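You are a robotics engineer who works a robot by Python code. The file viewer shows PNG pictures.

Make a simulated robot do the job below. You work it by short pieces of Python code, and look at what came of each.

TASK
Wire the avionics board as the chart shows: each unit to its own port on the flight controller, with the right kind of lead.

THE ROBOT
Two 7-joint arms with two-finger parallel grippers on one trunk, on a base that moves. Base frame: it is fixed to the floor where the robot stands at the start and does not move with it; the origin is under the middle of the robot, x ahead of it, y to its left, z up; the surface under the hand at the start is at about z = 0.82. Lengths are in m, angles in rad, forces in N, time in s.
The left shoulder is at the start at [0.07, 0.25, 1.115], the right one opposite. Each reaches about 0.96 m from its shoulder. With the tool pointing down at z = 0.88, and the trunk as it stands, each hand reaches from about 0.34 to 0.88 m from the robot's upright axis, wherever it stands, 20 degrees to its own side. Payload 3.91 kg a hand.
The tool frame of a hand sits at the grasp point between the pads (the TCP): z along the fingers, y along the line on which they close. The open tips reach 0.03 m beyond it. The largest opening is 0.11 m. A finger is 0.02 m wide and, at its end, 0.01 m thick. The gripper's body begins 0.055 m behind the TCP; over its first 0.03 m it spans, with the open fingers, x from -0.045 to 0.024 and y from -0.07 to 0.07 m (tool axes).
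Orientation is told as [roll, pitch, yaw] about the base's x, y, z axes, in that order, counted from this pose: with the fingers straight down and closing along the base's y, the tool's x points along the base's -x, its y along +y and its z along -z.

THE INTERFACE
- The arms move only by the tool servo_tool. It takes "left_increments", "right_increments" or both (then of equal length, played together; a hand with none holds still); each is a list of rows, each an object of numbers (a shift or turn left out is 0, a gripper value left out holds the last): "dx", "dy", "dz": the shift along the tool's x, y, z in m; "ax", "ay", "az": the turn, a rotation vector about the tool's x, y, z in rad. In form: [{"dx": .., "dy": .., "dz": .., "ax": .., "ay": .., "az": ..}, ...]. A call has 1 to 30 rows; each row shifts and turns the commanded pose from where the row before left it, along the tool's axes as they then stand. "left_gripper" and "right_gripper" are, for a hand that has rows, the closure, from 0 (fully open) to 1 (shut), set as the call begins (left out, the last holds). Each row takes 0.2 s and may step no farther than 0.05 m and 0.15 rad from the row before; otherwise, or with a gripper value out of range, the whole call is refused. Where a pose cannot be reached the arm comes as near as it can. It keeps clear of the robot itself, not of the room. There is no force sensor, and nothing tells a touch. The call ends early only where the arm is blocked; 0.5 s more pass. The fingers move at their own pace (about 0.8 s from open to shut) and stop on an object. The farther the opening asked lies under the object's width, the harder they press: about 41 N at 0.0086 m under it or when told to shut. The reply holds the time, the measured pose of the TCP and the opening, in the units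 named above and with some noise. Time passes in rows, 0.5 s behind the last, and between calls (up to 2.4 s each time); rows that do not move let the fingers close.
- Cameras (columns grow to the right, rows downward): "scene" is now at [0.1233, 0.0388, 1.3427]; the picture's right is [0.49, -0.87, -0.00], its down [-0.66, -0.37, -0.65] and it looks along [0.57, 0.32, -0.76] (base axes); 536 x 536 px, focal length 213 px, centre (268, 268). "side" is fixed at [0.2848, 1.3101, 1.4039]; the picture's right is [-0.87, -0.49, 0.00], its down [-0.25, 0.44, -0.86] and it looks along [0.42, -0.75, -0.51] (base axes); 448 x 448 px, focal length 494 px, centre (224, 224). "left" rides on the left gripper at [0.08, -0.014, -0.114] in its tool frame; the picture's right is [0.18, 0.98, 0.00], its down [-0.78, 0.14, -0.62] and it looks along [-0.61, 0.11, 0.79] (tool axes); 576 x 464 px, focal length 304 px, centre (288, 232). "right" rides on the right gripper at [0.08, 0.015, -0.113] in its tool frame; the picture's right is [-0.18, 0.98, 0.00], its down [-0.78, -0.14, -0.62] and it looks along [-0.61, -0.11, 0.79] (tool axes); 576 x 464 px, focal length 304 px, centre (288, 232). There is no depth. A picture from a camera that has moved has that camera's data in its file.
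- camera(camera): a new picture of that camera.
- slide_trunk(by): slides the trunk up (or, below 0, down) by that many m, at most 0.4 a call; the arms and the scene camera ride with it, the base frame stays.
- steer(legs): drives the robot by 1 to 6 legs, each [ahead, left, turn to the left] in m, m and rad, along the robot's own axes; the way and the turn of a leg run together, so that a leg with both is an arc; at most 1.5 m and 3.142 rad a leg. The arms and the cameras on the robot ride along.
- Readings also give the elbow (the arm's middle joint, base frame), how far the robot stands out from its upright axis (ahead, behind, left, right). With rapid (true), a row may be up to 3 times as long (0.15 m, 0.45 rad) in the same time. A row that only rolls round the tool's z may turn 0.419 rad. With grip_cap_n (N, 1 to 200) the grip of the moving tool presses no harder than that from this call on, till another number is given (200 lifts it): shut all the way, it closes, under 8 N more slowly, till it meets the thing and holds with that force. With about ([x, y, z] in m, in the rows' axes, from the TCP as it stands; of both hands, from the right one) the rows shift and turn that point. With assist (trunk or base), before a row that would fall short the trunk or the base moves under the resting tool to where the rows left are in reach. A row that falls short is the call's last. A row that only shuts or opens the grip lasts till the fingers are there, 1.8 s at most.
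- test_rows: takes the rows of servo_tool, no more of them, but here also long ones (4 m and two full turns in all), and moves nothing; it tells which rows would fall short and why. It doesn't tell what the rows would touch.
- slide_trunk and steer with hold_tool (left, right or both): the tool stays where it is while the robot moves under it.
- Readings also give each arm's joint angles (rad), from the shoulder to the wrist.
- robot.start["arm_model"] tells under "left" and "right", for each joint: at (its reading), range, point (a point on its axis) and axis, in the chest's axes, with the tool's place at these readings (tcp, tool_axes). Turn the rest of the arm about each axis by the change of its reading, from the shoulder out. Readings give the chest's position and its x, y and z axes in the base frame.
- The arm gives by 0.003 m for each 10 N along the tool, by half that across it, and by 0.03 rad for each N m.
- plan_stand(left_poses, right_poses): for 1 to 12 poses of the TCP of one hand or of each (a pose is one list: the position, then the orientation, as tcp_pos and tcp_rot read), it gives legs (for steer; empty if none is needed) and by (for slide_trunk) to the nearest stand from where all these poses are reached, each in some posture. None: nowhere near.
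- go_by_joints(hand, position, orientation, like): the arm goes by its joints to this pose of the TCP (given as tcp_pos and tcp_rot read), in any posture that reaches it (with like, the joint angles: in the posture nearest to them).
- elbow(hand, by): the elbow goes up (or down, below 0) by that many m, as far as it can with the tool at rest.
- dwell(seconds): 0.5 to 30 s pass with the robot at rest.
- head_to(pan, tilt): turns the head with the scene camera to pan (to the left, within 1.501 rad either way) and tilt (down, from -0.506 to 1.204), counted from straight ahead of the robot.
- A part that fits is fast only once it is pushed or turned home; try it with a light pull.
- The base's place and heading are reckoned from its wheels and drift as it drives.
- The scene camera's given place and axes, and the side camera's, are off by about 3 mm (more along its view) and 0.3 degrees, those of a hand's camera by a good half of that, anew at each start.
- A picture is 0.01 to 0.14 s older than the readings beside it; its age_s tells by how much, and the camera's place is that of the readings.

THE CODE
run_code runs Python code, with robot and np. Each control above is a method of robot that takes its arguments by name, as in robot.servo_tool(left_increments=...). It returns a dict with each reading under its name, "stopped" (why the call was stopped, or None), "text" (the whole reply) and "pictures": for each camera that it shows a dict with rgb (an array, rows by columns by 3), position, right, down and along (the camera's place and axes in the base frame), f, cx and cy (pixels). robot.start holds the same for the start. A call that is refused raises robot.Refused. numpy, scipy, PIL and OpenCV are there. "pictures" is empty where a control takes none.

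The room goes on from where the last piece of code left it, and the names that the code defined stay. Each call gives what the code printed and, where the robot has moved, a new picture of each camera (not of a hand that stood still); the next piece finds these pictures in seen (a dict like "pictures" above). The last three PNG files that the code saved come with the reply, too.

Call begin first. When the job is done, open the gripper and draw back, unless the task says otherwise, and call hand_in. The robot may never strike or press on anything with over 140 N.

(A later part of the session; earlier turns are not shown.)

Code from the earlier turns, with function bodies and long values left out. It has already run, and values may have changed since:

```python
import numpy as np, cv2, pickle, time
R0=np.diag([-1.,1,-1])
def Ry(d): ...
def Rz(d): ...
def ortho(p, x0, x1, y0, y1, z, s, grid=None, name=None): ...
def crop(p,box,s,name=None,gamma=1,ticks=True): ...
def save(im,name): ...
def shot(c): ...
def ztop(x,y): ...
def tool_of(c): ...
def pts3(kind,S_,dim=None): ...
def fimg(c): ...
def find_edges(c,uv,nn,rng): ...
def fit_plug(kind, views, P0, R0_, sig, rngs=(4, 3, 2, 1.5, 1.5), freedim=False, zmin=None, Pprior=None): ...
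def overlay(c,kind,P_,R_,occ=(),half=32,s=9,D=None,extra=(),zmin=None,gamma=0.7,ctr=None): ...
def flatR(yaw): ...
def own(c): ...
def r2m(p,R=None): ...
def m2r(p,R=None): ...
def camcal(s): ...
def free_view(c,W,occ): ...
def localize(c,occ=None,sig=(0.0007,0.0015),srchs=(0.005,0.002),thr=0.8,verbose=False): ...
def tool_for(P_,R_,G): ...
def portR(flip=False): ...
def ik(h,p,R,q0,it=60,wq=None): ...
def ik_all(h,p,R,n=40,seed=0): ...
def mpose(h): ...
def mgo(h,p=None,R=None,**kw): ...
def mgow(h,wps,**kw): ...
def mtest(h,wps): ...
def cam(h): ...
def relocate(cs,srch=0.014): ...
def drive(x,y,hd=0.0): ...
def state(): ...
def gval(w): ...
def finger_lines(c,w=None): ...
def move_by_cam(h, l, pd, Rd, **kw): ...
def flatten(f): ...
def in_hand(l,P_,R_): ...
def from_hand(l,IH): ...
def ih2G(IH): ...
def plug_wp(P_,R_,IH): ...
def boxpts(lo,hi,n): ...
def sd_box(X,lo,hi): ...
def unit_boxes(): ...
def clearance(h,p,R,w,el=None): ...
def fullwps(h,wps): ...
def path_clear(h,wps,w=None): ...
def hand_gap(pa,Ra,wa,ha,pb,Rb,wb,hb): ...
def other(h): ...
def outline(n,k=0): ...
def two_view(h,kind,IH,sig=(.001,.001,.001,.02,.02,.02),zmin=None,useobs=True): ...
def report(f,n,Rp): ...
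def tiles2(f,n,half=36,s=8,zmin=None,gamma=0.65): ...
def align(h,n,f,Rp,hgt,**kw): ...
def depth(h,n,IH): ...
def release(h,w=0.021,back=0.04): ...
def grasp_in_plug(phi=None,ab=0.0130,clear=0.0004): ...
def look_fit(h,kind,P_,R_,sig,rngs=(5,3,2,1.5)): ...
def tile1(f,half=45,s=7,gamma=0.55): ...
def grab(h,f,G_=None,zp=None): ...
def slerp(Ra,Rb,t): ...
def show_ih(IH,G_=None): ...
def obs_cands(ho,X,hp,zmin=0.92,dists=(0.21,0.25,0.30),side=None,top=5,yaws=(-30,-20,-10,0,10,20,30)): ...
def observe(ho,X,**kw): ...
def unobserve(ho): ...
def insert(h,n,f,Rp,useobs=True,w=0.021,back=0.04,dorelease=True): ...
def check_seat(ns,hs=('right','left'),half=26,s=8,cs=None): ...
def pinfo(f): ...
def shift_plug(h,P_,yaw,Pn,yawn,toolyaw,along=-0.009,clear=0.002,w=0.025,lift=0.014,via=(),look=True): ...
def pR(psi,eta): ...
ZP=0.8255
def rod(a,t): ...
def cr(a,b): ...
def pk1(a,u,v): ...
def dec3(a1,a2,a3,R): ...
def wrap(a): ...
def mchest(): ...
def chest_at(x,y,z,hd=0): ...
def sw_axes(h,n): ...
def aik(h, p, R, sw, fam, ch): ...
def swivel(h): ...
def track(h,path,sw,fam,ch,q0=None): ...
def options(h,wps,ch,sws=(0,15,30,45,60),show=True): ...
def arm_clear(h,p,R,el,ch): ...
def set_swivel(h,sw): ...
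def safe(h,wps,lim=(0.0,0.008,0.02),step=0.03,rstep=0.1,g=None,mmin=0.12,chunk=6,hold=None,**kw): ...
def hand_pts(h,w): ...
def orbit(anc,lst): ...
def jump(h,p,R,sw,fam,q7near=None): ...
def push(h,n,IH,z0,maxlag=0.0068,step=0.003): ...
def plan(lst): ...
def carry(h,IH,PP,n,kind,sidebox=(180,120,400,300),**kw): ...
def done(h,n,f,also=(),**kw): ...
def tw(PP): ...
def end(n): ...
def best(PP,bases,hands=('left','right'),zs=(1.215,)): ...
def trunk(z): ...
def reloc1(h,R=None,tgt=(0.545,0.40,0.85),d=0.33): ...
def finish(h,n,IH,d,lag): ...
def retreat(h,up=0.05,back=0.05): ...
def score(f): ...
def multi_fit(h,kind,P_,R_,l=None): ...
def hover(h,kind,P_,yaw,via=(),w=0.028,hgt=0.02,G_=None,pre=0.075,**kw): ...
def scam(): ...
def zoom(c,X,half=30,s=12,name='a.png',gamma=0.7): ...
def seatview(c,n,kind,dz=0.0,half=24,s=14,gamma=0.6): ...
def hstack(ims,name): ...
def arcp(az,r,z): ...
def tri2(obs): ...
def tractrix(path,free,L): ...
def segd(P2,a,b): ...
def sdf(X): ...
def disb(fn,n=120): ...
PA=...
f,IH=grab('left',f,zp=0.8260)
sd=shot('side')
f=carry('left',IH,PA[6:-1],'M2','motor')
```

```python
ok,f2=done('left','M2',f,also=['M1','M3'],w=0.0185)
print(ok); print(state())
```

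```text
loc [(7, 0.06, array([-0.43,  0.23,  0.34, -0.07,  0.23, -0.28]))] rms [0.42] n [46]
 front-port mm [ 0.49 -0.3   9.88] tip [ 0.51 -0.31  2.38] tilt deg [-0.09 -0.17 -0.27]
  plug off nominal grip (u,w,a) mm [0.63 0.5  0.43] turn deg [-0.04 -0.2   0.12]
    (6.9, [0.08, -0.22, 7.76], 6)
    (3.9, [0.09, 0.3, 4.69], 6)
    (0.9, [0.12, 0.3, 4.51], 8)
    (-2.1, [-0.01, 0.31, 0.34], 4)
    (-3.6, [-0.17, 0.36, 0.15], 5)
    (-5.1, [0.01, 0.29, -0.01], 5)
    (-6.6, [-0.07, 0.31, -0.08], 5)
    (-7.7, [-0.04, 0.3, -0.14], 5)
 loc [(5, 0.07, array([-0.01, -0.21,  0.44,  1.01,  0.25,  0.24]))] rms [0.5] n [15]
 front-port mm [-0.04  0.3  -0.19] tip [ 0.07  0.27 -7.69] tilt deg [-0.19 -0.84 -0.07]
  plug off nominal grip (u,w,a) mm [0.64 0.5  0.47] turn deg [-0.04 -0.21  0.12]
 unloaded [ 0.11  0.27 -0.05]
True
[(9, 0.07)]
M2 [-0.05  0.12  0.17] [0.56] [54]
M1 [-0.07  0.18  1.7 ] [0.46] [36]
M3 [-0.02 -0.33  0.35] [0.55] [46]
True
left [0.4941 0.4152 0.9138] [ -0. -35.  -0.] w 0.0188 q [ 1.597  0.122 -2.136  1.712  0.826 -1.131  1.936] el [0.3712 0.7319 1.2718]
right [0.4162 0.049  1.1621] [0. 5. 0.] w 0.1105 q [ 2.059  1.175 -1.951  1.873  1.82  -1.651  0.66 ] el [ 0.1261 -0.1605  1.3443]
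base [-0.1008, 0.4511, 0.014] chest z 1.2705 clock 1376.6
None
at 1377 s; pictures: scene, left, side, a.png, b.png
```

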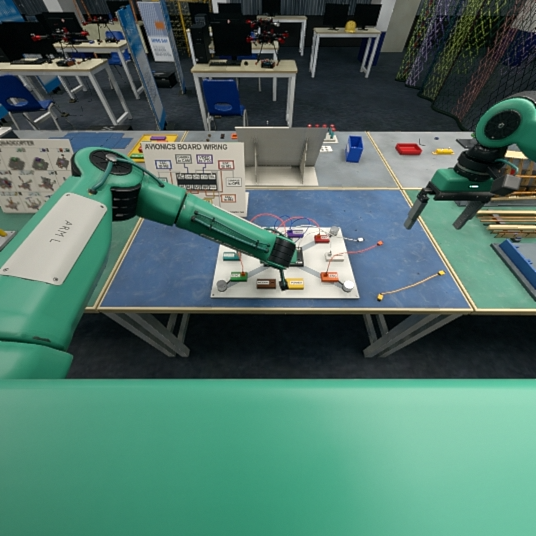

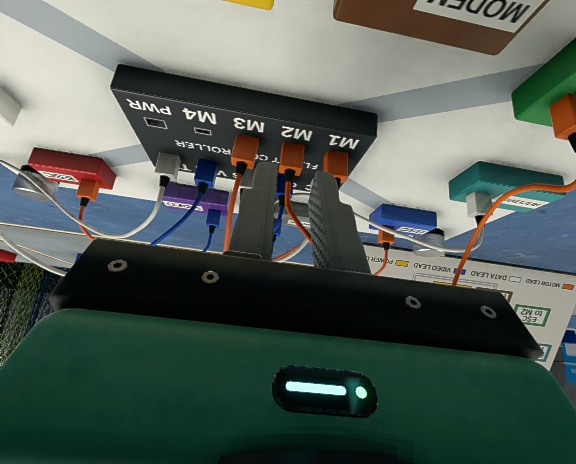

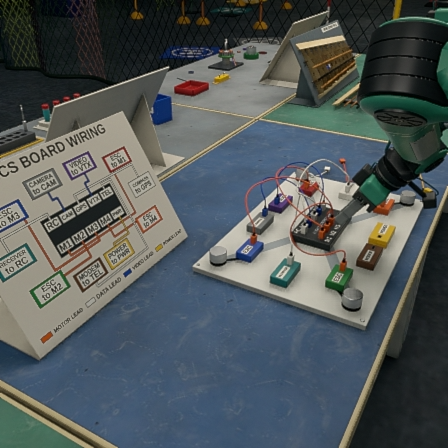

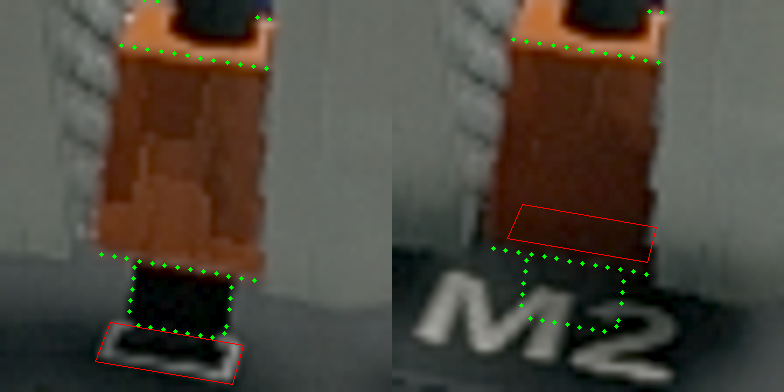

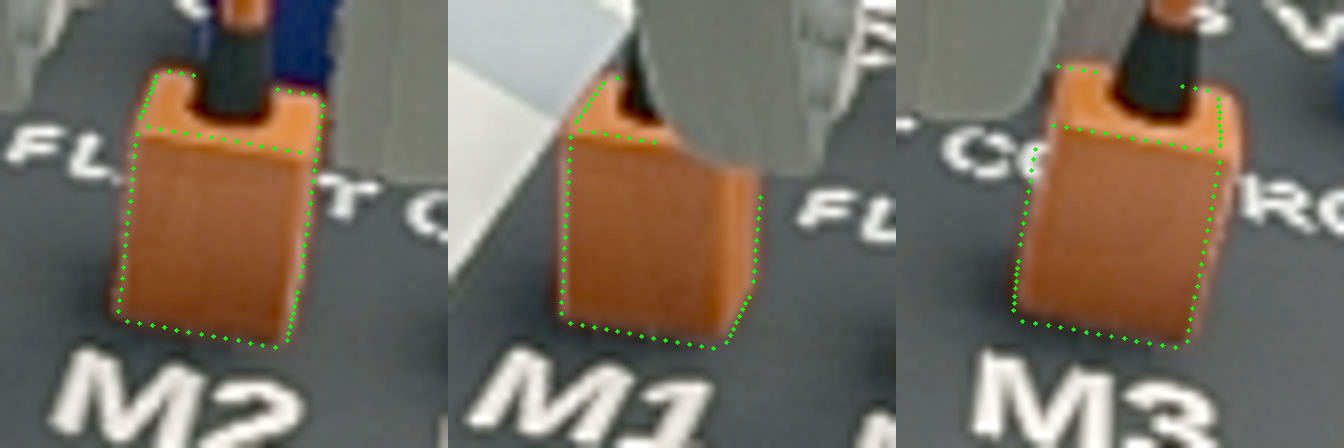

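```python
p,R=mpose('left')
safe('left',[(p+[-0.03,0,0.035],R)])
mgo('left',g=0)
c=localize(cam('left'))
hstack([seatview(c,n,k,0.0,half=20,s=9) for n,k in [('M1','motor'),('M2','motor'),('M3','motor'),('TEL','data')]],'a.png')
check_seat(['M1','M2','M3'],hs=('left',))
safe('left',[([0.44,0.43,1.05],Ry(-15)@R0),([0.50,0.47,1.13],Ry(0)@R0)])
crop(cam('left'),(60,0,460,250),3,'c.png')
```

```text
[(11, 0.06)]
M1 [-0.11  0.39  0.41] [0.51] [54]
M2 [-0.04  0.19  0.02] [0.53] [54]
M3 [-0.03 -0.25  0.34] [0.57] [51]
at 1381 s; pictures: scene, left, side, a.png, c.png
```

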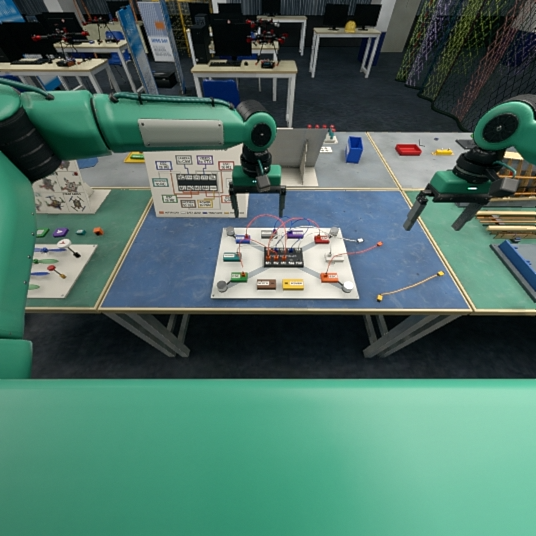

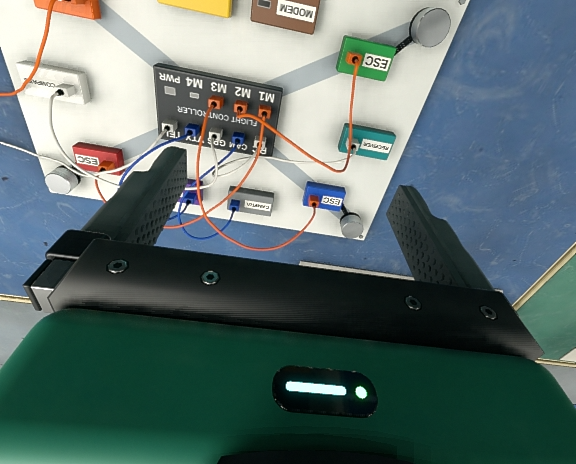

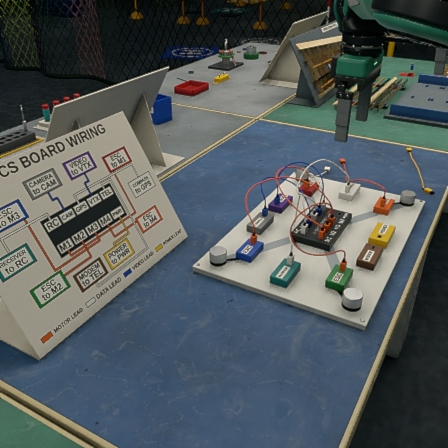

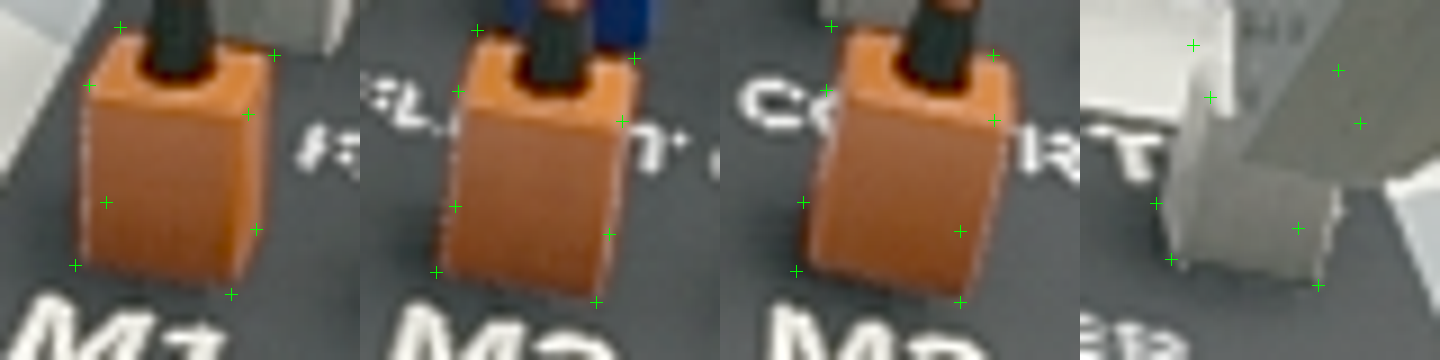

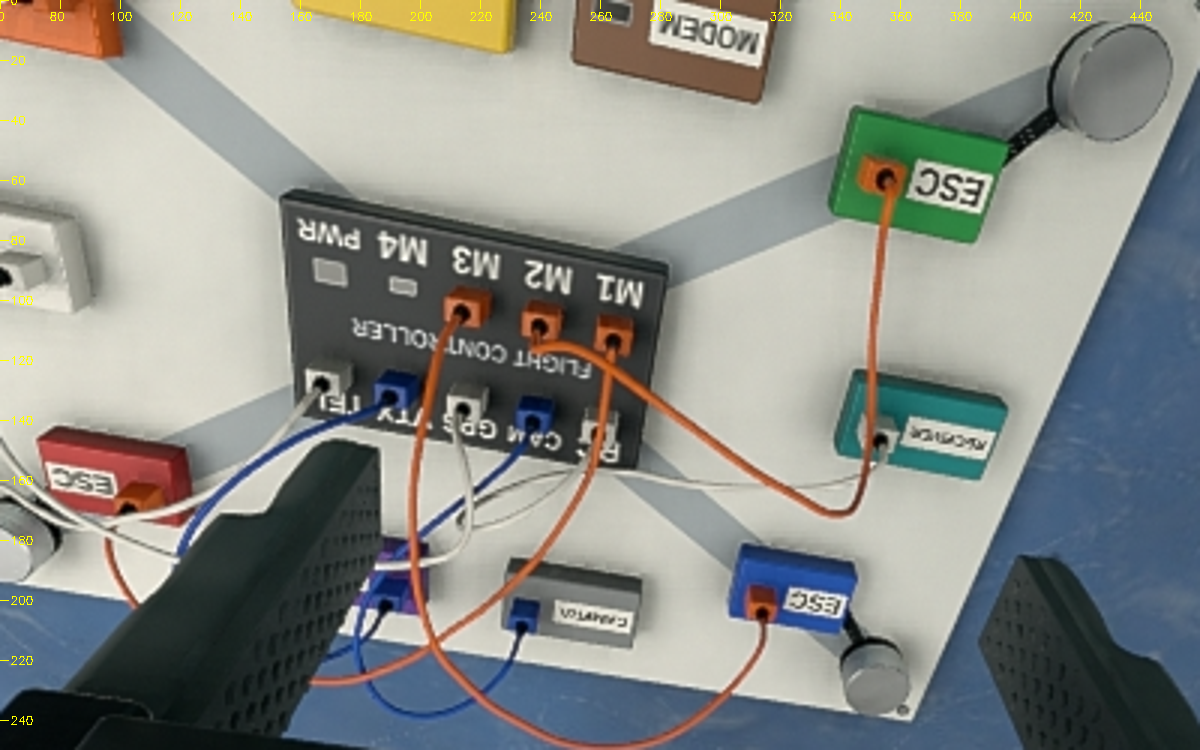

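```python
c=cam('right'); ortho(c,0.56,0.72,-0.1,0.1,0.8305,4000,0.01,'a.png')
PM=plan([([0.645,-0.035,ZP],-55,0),([0.637,-0.025,0.89],-57,10),([0.54,0.08,1.01],-110,50),([0.42,0.22,1.07],-170,80),([0.45,0.32,1.04],-180,90),([0.50,0.358,0.96],-180,90),([0.53,0.358,0.90],-180,90)])+end('M4')
best(PM,[(-0.1,0.45),(-0.1,0.35),(-0.1,0.3),(-0.1,0.25),(-0.06,0.3),(-0.06,0.25),(-0.06,0.2)],hands=('right',),zs=(1.27,))
```

```text
(-0.1, 0.45) 1.27 right  | m 0.23 j4 fam -1 sw 0 q6 1.22 ez 1.10 n3
(-0.1, 0.35) 1.27 right  | m 0.27 j4 fam -1 sw 0 q6 1.27 ez 1.10 n3
(-0.1, 0.3) 1.27 right  | m 0.32 j6 fam -1 sw 0 q6 1.28 ez 1.10 n3
(-0.1, 0.25) 1.27 right  | m 0.37 j2 fam -1 sw 15 q6 1.17 ez 1.15 n3
(-0.06, 0.3) 1.27 right  | m 0.22 j4 fam -1 sw 0 q6 1.35 ez 1.10 n3
(-0.06, 0.25) 1.27 right  | m 0.29 j4 fam -1 sw 15 q6 1.23 ez 1.15 n3
(-0.06, 0.2) 1.27 right  | m 0.25 j2 fam -1 sw 15 q6 1.22 ez 1.15 n3
at 1381 s; pictures: a.png
```

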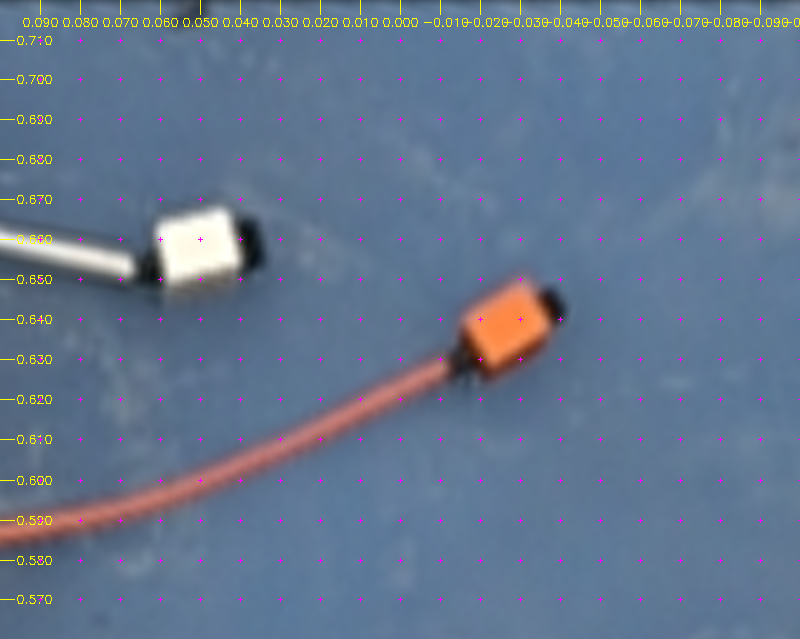

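```python
safe('left',[([0.47,0.72,1.15],Ry(5)@R0)])
drive(-0.08,0.30)
safe('right',[([0.50,0.18,1.14],Ry(5)@R0)])
relocate([cam('left'),cam('right')])
safe('left',[([0.44,0.72,1.16],Ry(5)@R0)])
PM=plan([([0.644,-0.034,ZP],-58,0),([0.637,-0.025,0.89],-60,10),([0.54,0.08,1.01],-110,50),([0.42,0.22,1.07],-170,80),([0.45,0.32,1.04],-180,90),([0.50,0.358,0.96],-180,90),([0.53,0.358,0.90],-180,90)])+end('M4')
f=hover('right','motor',np.array([0.644,-0.034,ZP]),-58,via=[([0.58,0.04,1.08],Rz(60)@Ry(25)@R0),([0.615,0.005,0.99],Rz(120)@Ry(50)@R0)])
save(tile1(f,60,7),'a.png'); print(state(), swivel('right'))
```

```text
None [-0.0786, 0.2939, 0.024]
(19, 0.04, array([ 1.01,  0.15, -0.32,  2.01,  1.58,  1.35]), ['CAMERA', 'FC', 'MODEM', 'RECEIVER', 'blue', 'green', 'red'])
(15, 0.05, array([ 0.64,  1.19, -0.99, -1.93,  1.74, -1.54]), ['CAMERA', 'FC', 'orange', 'red'])
WOFF {'d': array([ 0.002 , -0.0118,  0.0001]), 'yaw': np.float64(-1.1655755619053514)}
 loc (0, 0) score 83 P [ 0.6442 -0.0329  0.8253] yaw -58.4 pitch 0.7 roll -0.7 [0.5] [100]
left [0.44   0.7206 1.1617] [0. 5. 0.] w 0.1094 q [ 1.972  1.196 -1.841  1.833  1.785 -1.707  0.628] el [0.1414 0.9163 1.3272]
right [ 0.6261 -0.0059  0.8656] [  0.  54. 122.] w 0.0284 q [ 1.445  0.435 -2.183  1.358  0.737 -1.457 -0.81 ] el [ 0.3574 -0.1014  1.208 ]
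base [-0.0786, 0.2941, 0.026] chest z 1.2663 clock 1403.3
None 28.241758007950594
at 1403 s; pictures: scene, right, left, side, a.png
```

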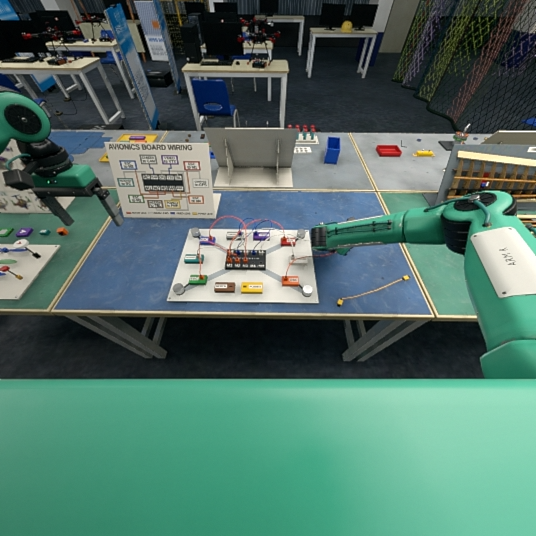

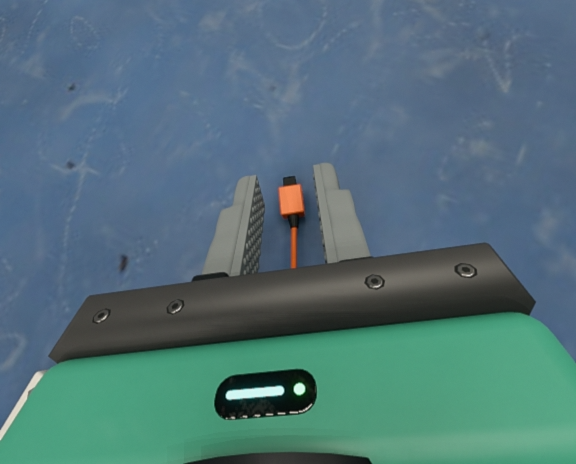

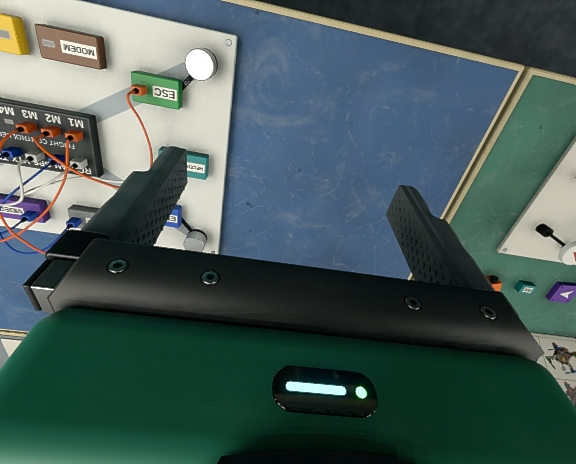

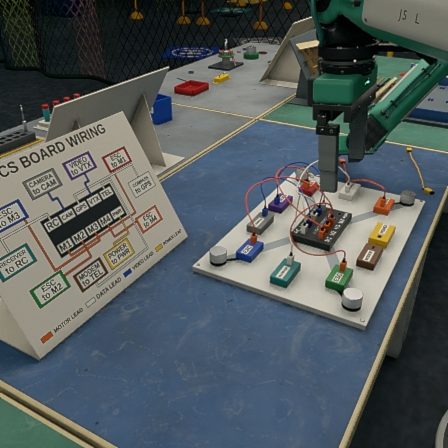

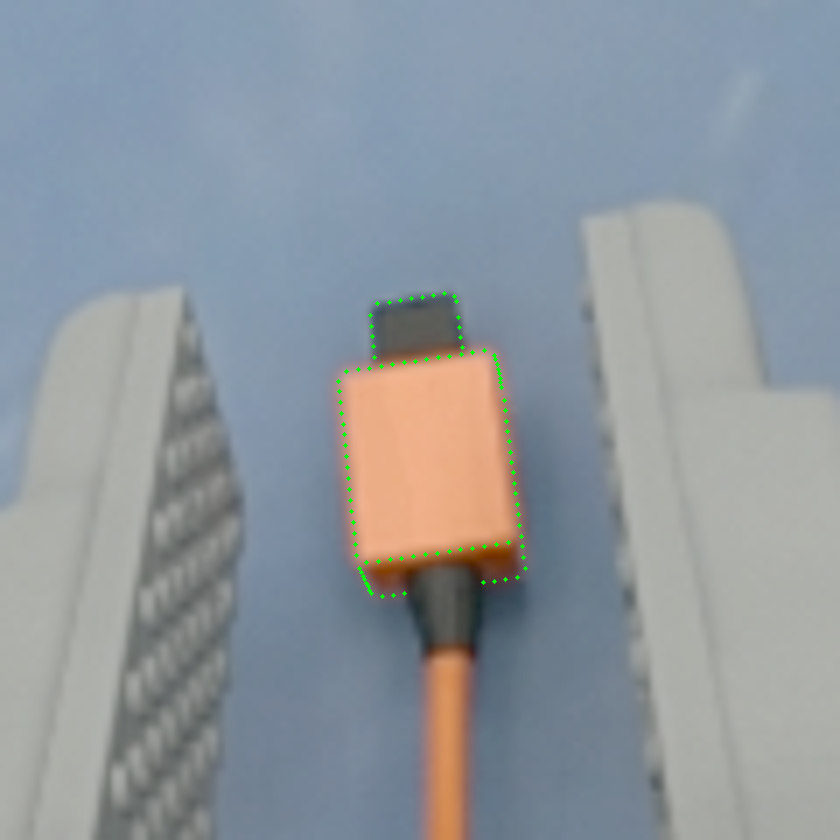

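```python
f,IH=grab('right',f)
safe('right',[plug_wp(p,R,IH) for p,R in PM[1:6]],step=0.02)
print(state())
```

```text
loc (0, 0, array([0., 0., 0.])) P [ 0.6447 -0.0327  0.8255] yaw -58.3 pitch 0.3 roll 0.1 [0.41] [96]
 at grasp off mm [ 0.21 -0.45 -0.59]
 width 0.0127
 loc (0, 0, array([0., 0., 0.])) P [ 0.6443 -0.0328  0.8255] yaw -57.5 pitch 0.4 roll -0.4 [0.28] [68]
  plug off nominal grip (u,w,a) mm [ 0.42  0.38 -0.8 ] turn deg [0.91 0.38 0.05]
left [0.4398 0.7206 1.1617] [0. 5. 0.] w 0.1094 q [ 1.962  1.194 -1.831  1.834  1.782 -1.709  0.63 ] el [0.1403 0.9148 1.3274]
right [0.4832 0.3575 0.9946] [  1. -35.  -1.] w 0.0127 q [ 1.73   0.115 -2.046  1.847  0.949 -1.237  1.967] el [0.3855 0.0215 1.3218]
base [-0.0786, 0.2941, 0.024] chest z 1.2668 clock 1422.2
None
at 1422 s; pictures: scene, right, side, a.png
```

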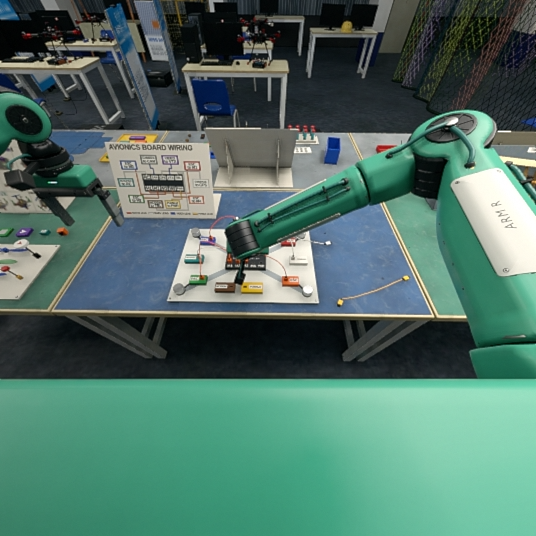

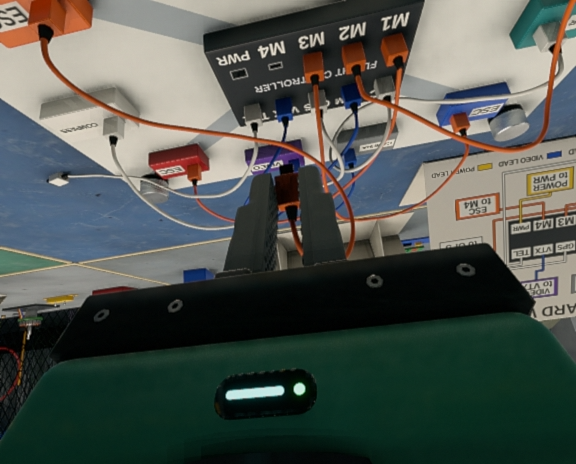

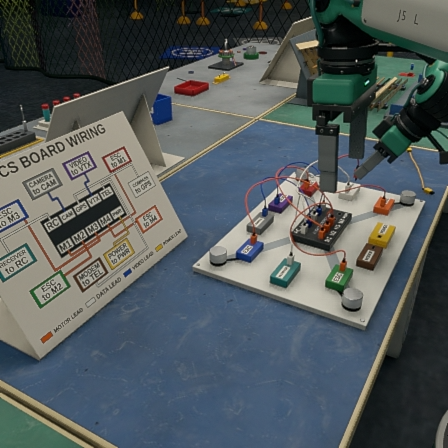

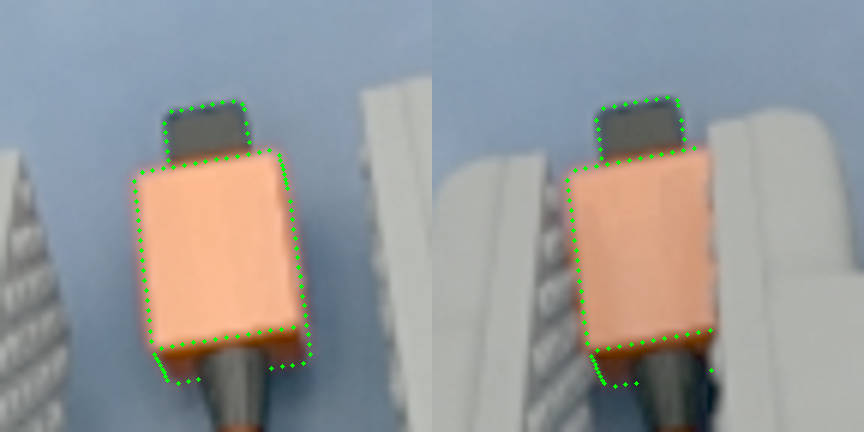

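```python
cr_=cam('right'); crop(cr_,(200,60,400,280),4,'a.png')
safe('left',[([0.50,0.66,1.10],Rz(90)@Ry(-25)@R0)])
cl=cam('left'); save(cl['rgb'],'b.png')
```

```text
at 1427 s; pictures: scene, left, side, a.png, b.png
```

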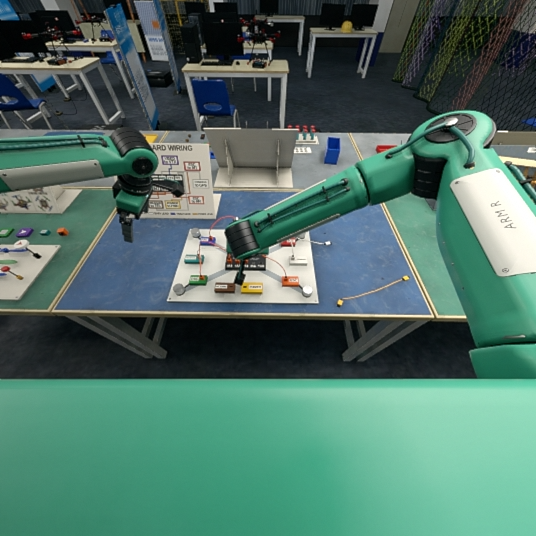

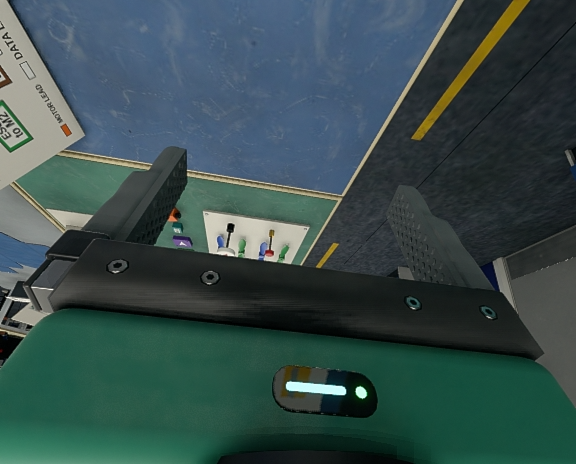

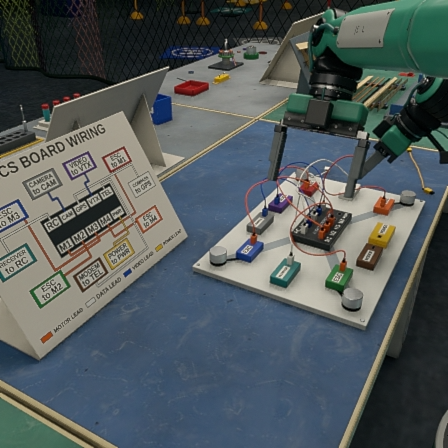

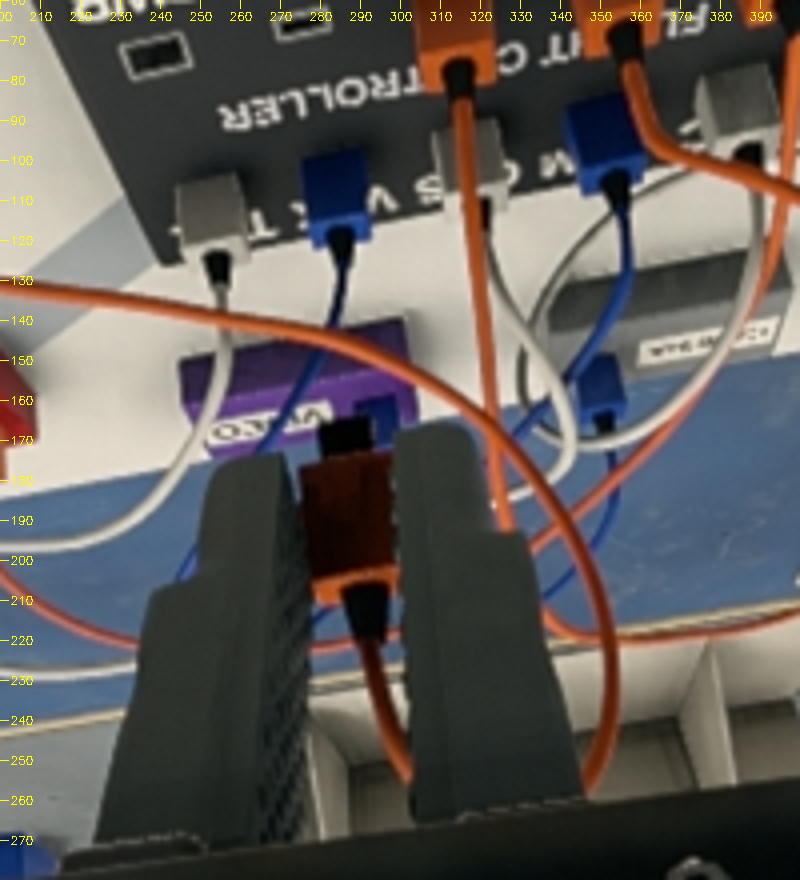

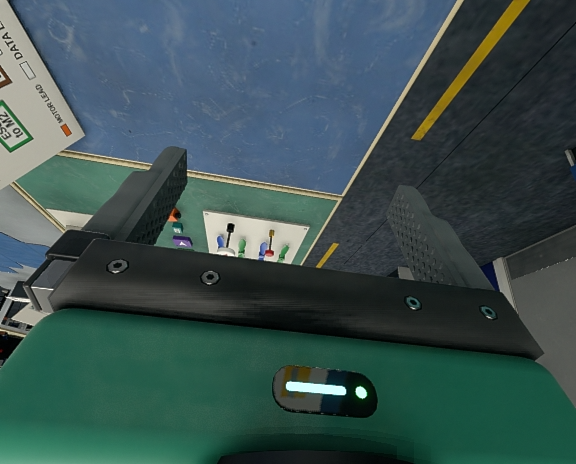

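```python
safe('left',[([0.50,0.70,1.12],Ry(0)@R0),([0.52,0.64,1.08],Rz(-90)@Ry(-12)@R0)])
cl=cam('left'); crop(cl,(130,20,450,260),3.5,'b.png')
sd=shot('side'); crop(sd,(280,130,420,260),7,'a.png')
```

```text
at 1436 s; pictures: scene, left, side, b.png, a.png
```

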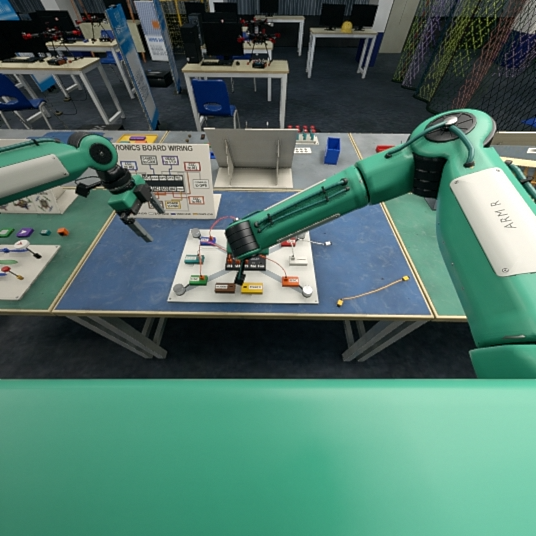

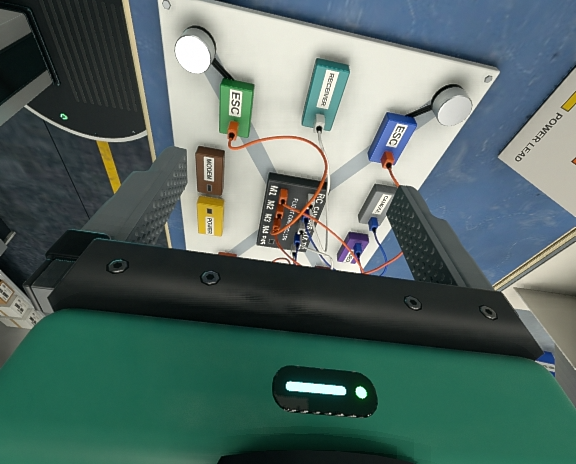

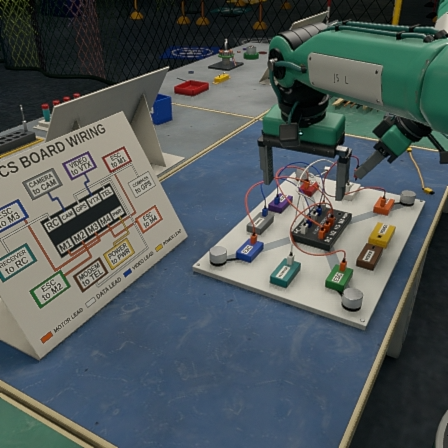

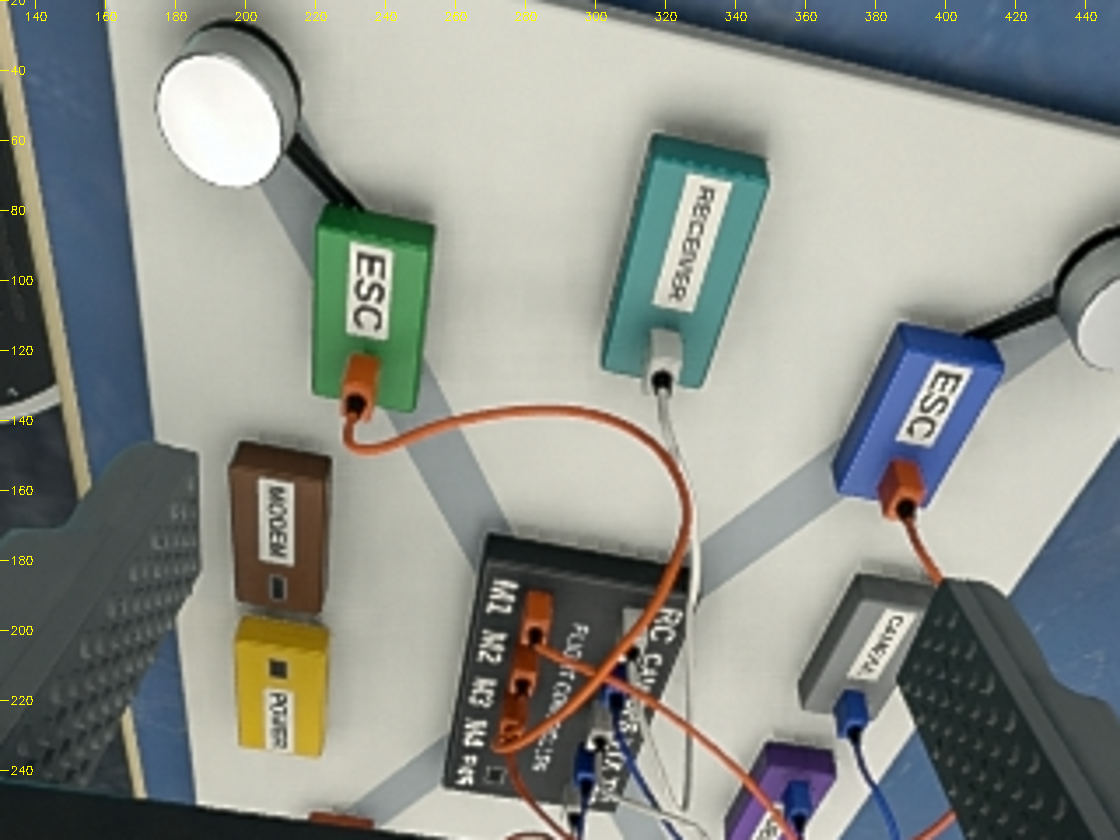

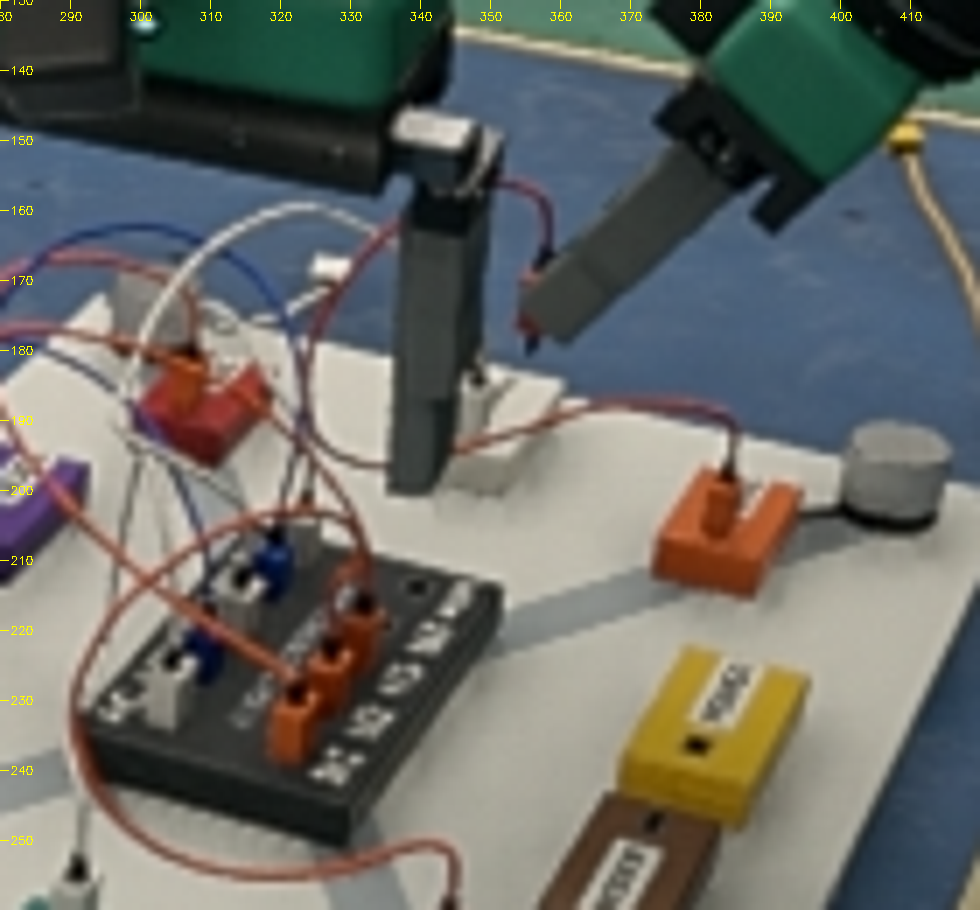

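```python
safe('left',[([0.52,0.62,1.04],Rz(-90)@Ry(-38)@R0)])
P_=plan([([0.50,0.358,0.915],-180,90)])
safe('right',[plug_wp(p,R,IH) for p,R in P_],step=0.012)
cl=cam('left'); crop(cl,(170,40,410,250),4.5,'b.png')
```

```text
at 1439 s; pictures: scene, right, left, side, b.png
```

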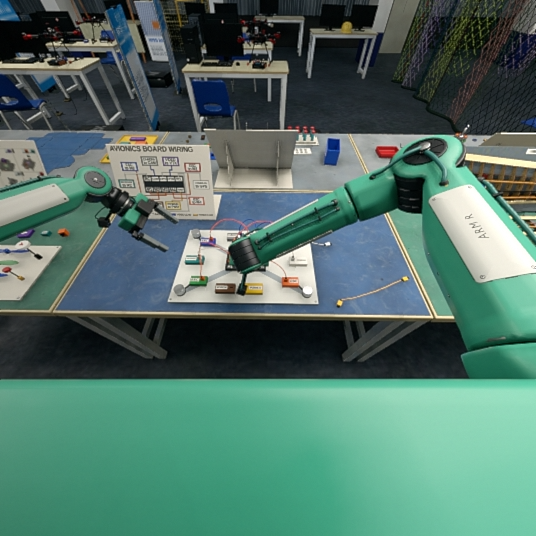

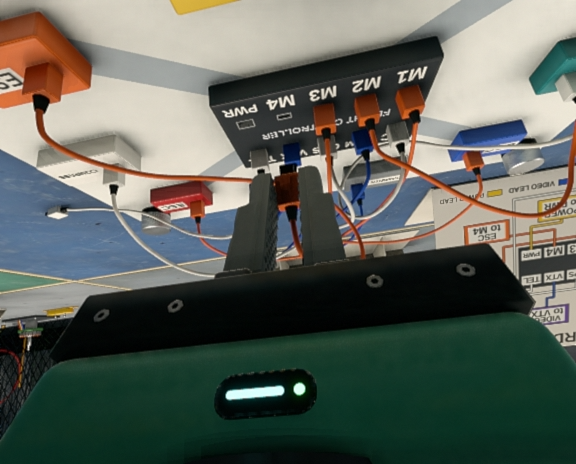

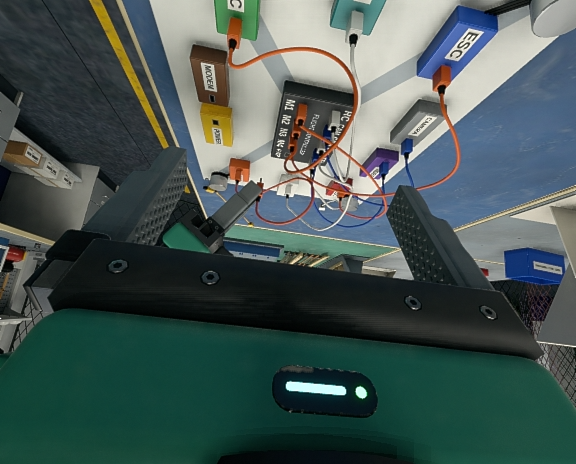

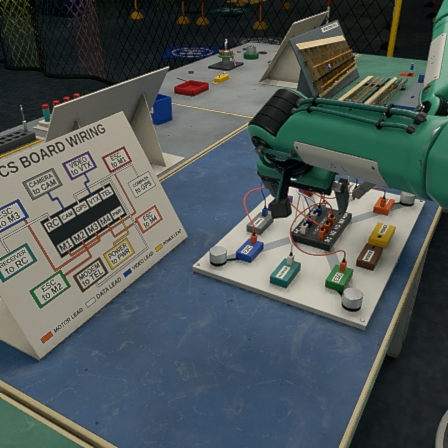

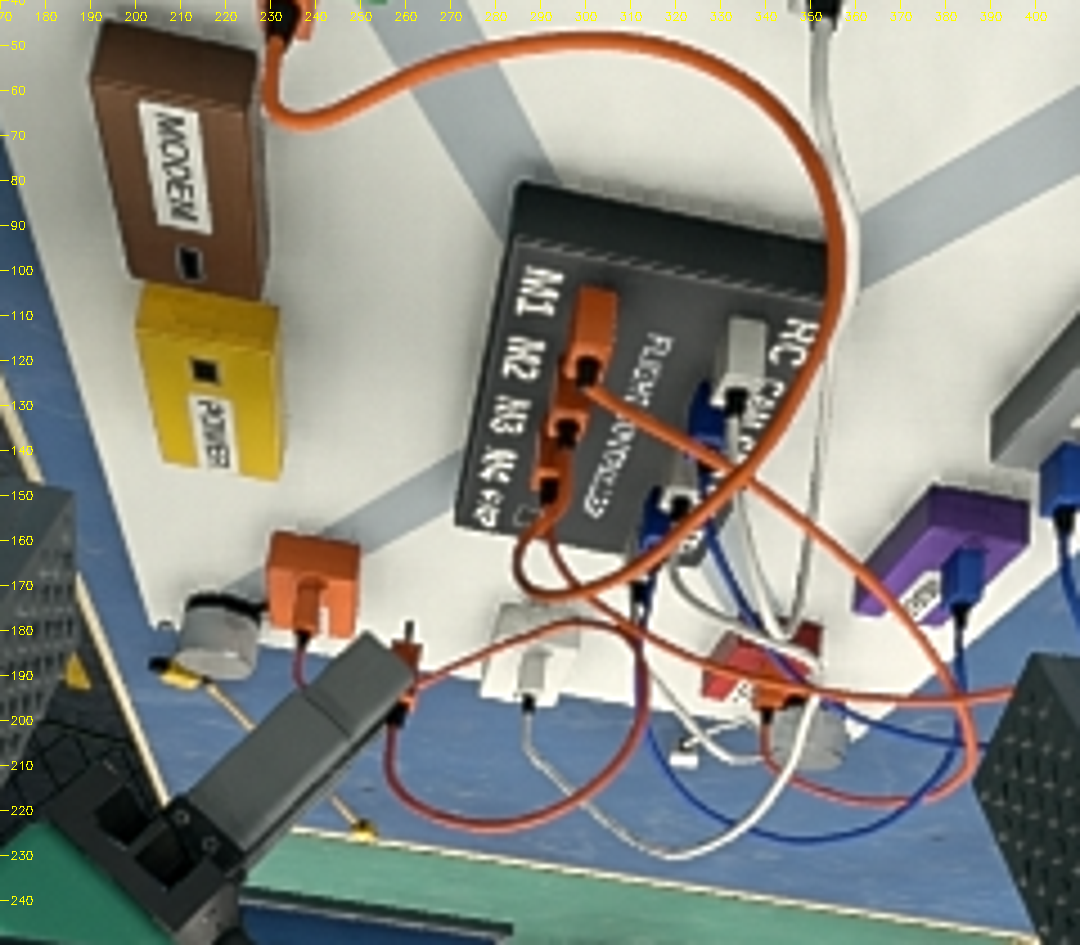

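```python
P_=plan([([0.503,0.358,0.873],-180,90),([0.525,0.358,0.871],-180,90)])+end('M4')[:1]
safe('right',[plug_wp(p,R,IH) for p,R in P_[:2]],step=0.01)
f=carry('right',IH,P_[2:],'M4','motor')
cl=cam('left'); crop(cl,(220,90,380,240),6,'a.png')
```

```text
left [0.5209 0.6201 1.0381] [ -0. -38. -90.] w 0.1094 q [ 1.508  1.089 -1.686  1.606  2.169 -1.121 -1.257] el [0.1886 0.8933 1.2525]
right [0.5174 0.3577 0.9049] [  1. -35.  -1.] w 0.0127 q [ 1.576  0.072 -2.136  1.651  0.829 -1.127  1.965] el [0.3918 0.0426 1.2604]
base [-0.0786, 0.2941, 0.026] chest z 1.2702 clock 1442.5
 loc [(8, 0.05, array([-0.36, -0.76,  0.26,  0.36,  0.33, -2.08]))] rms [0.47] n [68]
 front-port mm [ 1.15 -0.73 22.76] tip [ 1.32 -0.73 15.27] tilt deg [-0.01 -1.35 -0.35]
  plug off nominal grip (u,w,a) mm [ 0.29  0.11 -0.95] turn deg [ 0.97 -1.04  0.09]
at 1443 s; pictures: scene, right, side, b.png, a.png
```

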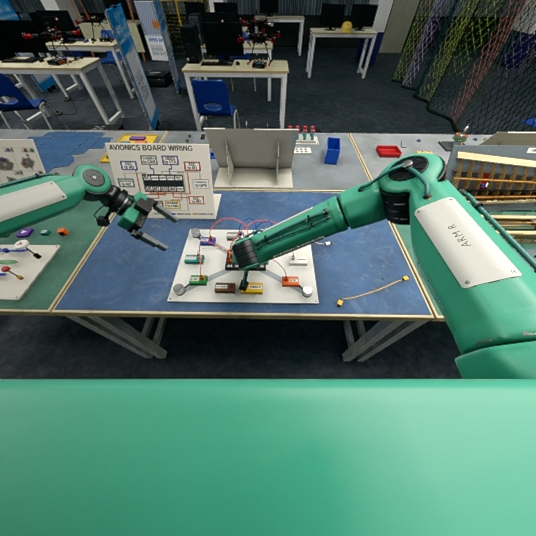

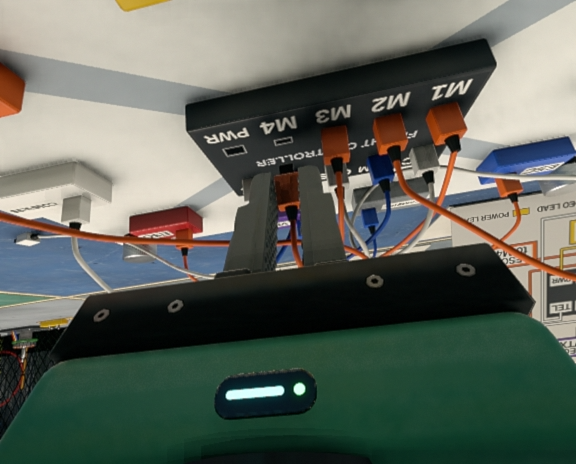

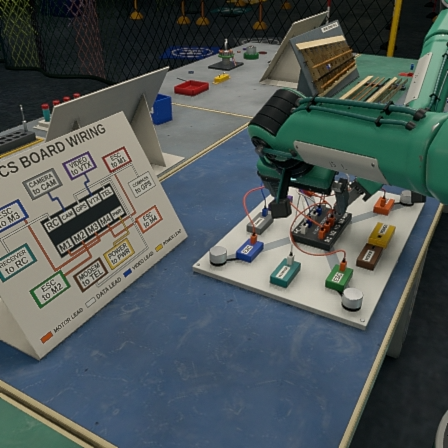

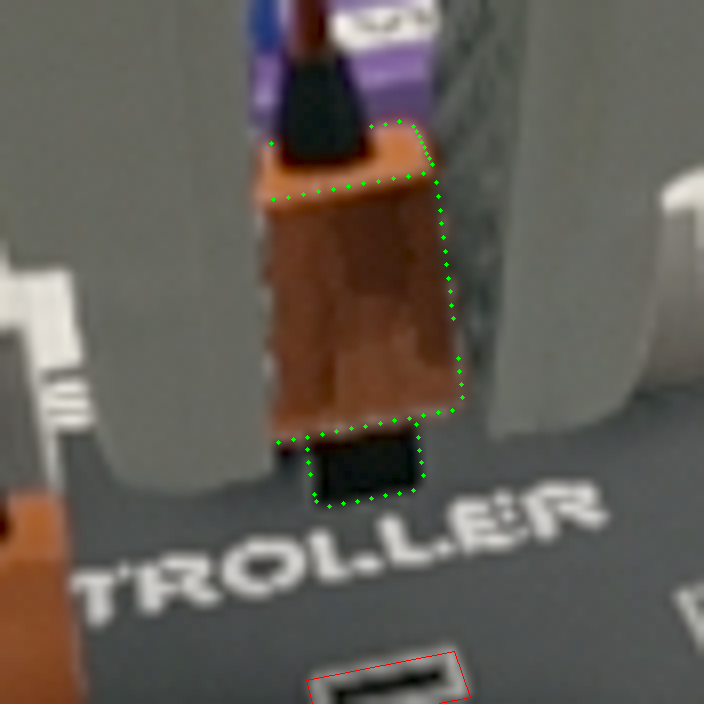

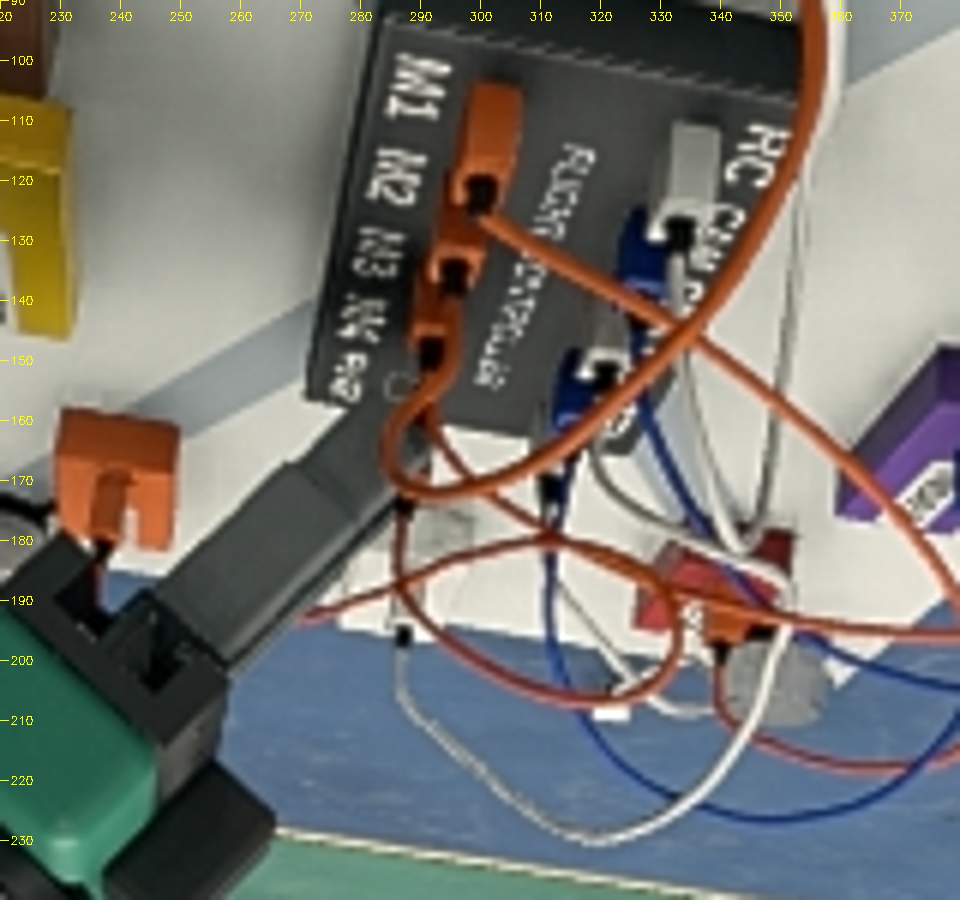

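```python
ok,f2=done('right','M4',f,also=['M3','M2','M1'],w=0.0185)
print(ok); print(state())
```

```text
loc [(8, 0.11, array([ 0.32, -0.05,  0.44, -0.11,  0.26, -0.24]))] rms [0.42] n [61]
 front-port mm [-0.32  0.07  9.21] tip [-0.3   0.06  1.71] tilt deg [-0.05 -0.23  0.05]
  plug off nominal grip (u,w,a) mm [ 0.29  0.3  -0.76] turn deg [ 0.99 -1.09  0.1 ]
    (6.2, [-0.18, -0.09, 6.6], 8)
    (3.2, [-0.17, -0.02, 5.09], 6)
    (0.2, [-0.23, 0.09, 4.02], 6)
    (-2.8, [-0.29, 0.22, 0.39], 4)
    (-4.3, [-0.29, 0.23, 0.02], 4)
    (-5.8, [-0.09, 0.34, -0.16], 3)
    (-7.3, [-0.26, 0.26, -0.09], 5)
 loc [(5, 0.05, array([-0.02, -1.43,  0.34,  0.65,  0.57, -1.19]))] rms [0.48] n [38]
 front-port mm [-0.27  0.09 -0.04] tip [-0.11  0.06 -7.54] tilt deg [-0.17 -1.24 -0.03]
  plug off nominal grip (u,w,a) mm [ 0.29  0.12 -0.81] turn deg [ 0.95 -1.1   0.11]
 unloaded [-0.04  0.35 -0.16]
True
[(8, 0.04)]
M4 [0.02 0.31 0.48] [0.56] [48]
M3 [-0.01 -0.19  0.42] [0.48] [55]
M2 [ 0.03 -0.09  0.44] [0.47] [45]
M1 [-0.11  0.21  0.2 ] [0.44] [71]
True
left [0.5204 0.6188 1.0385] [ -0. -38. -90.] w 0.1094 q [ 1.531  1.091 -1.707  1.607  2.18  -1.121 -1.257] el [0.1884 0.8962 1.2551]
right [0.4948 0.3551 0.9139] [  2. -34.  -1.] w 0.0186 q [ 1.609  0.082 -2.131  1.731  0.85  -1.152  1.995] el [0.3906 0.0372 1.2704]
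base [-0.0786, 0.2941, 0.026] chest z 1.2645 clock 1457.1
None
at 1457 s; pictures: scene, right, side, a.png, b.png
```

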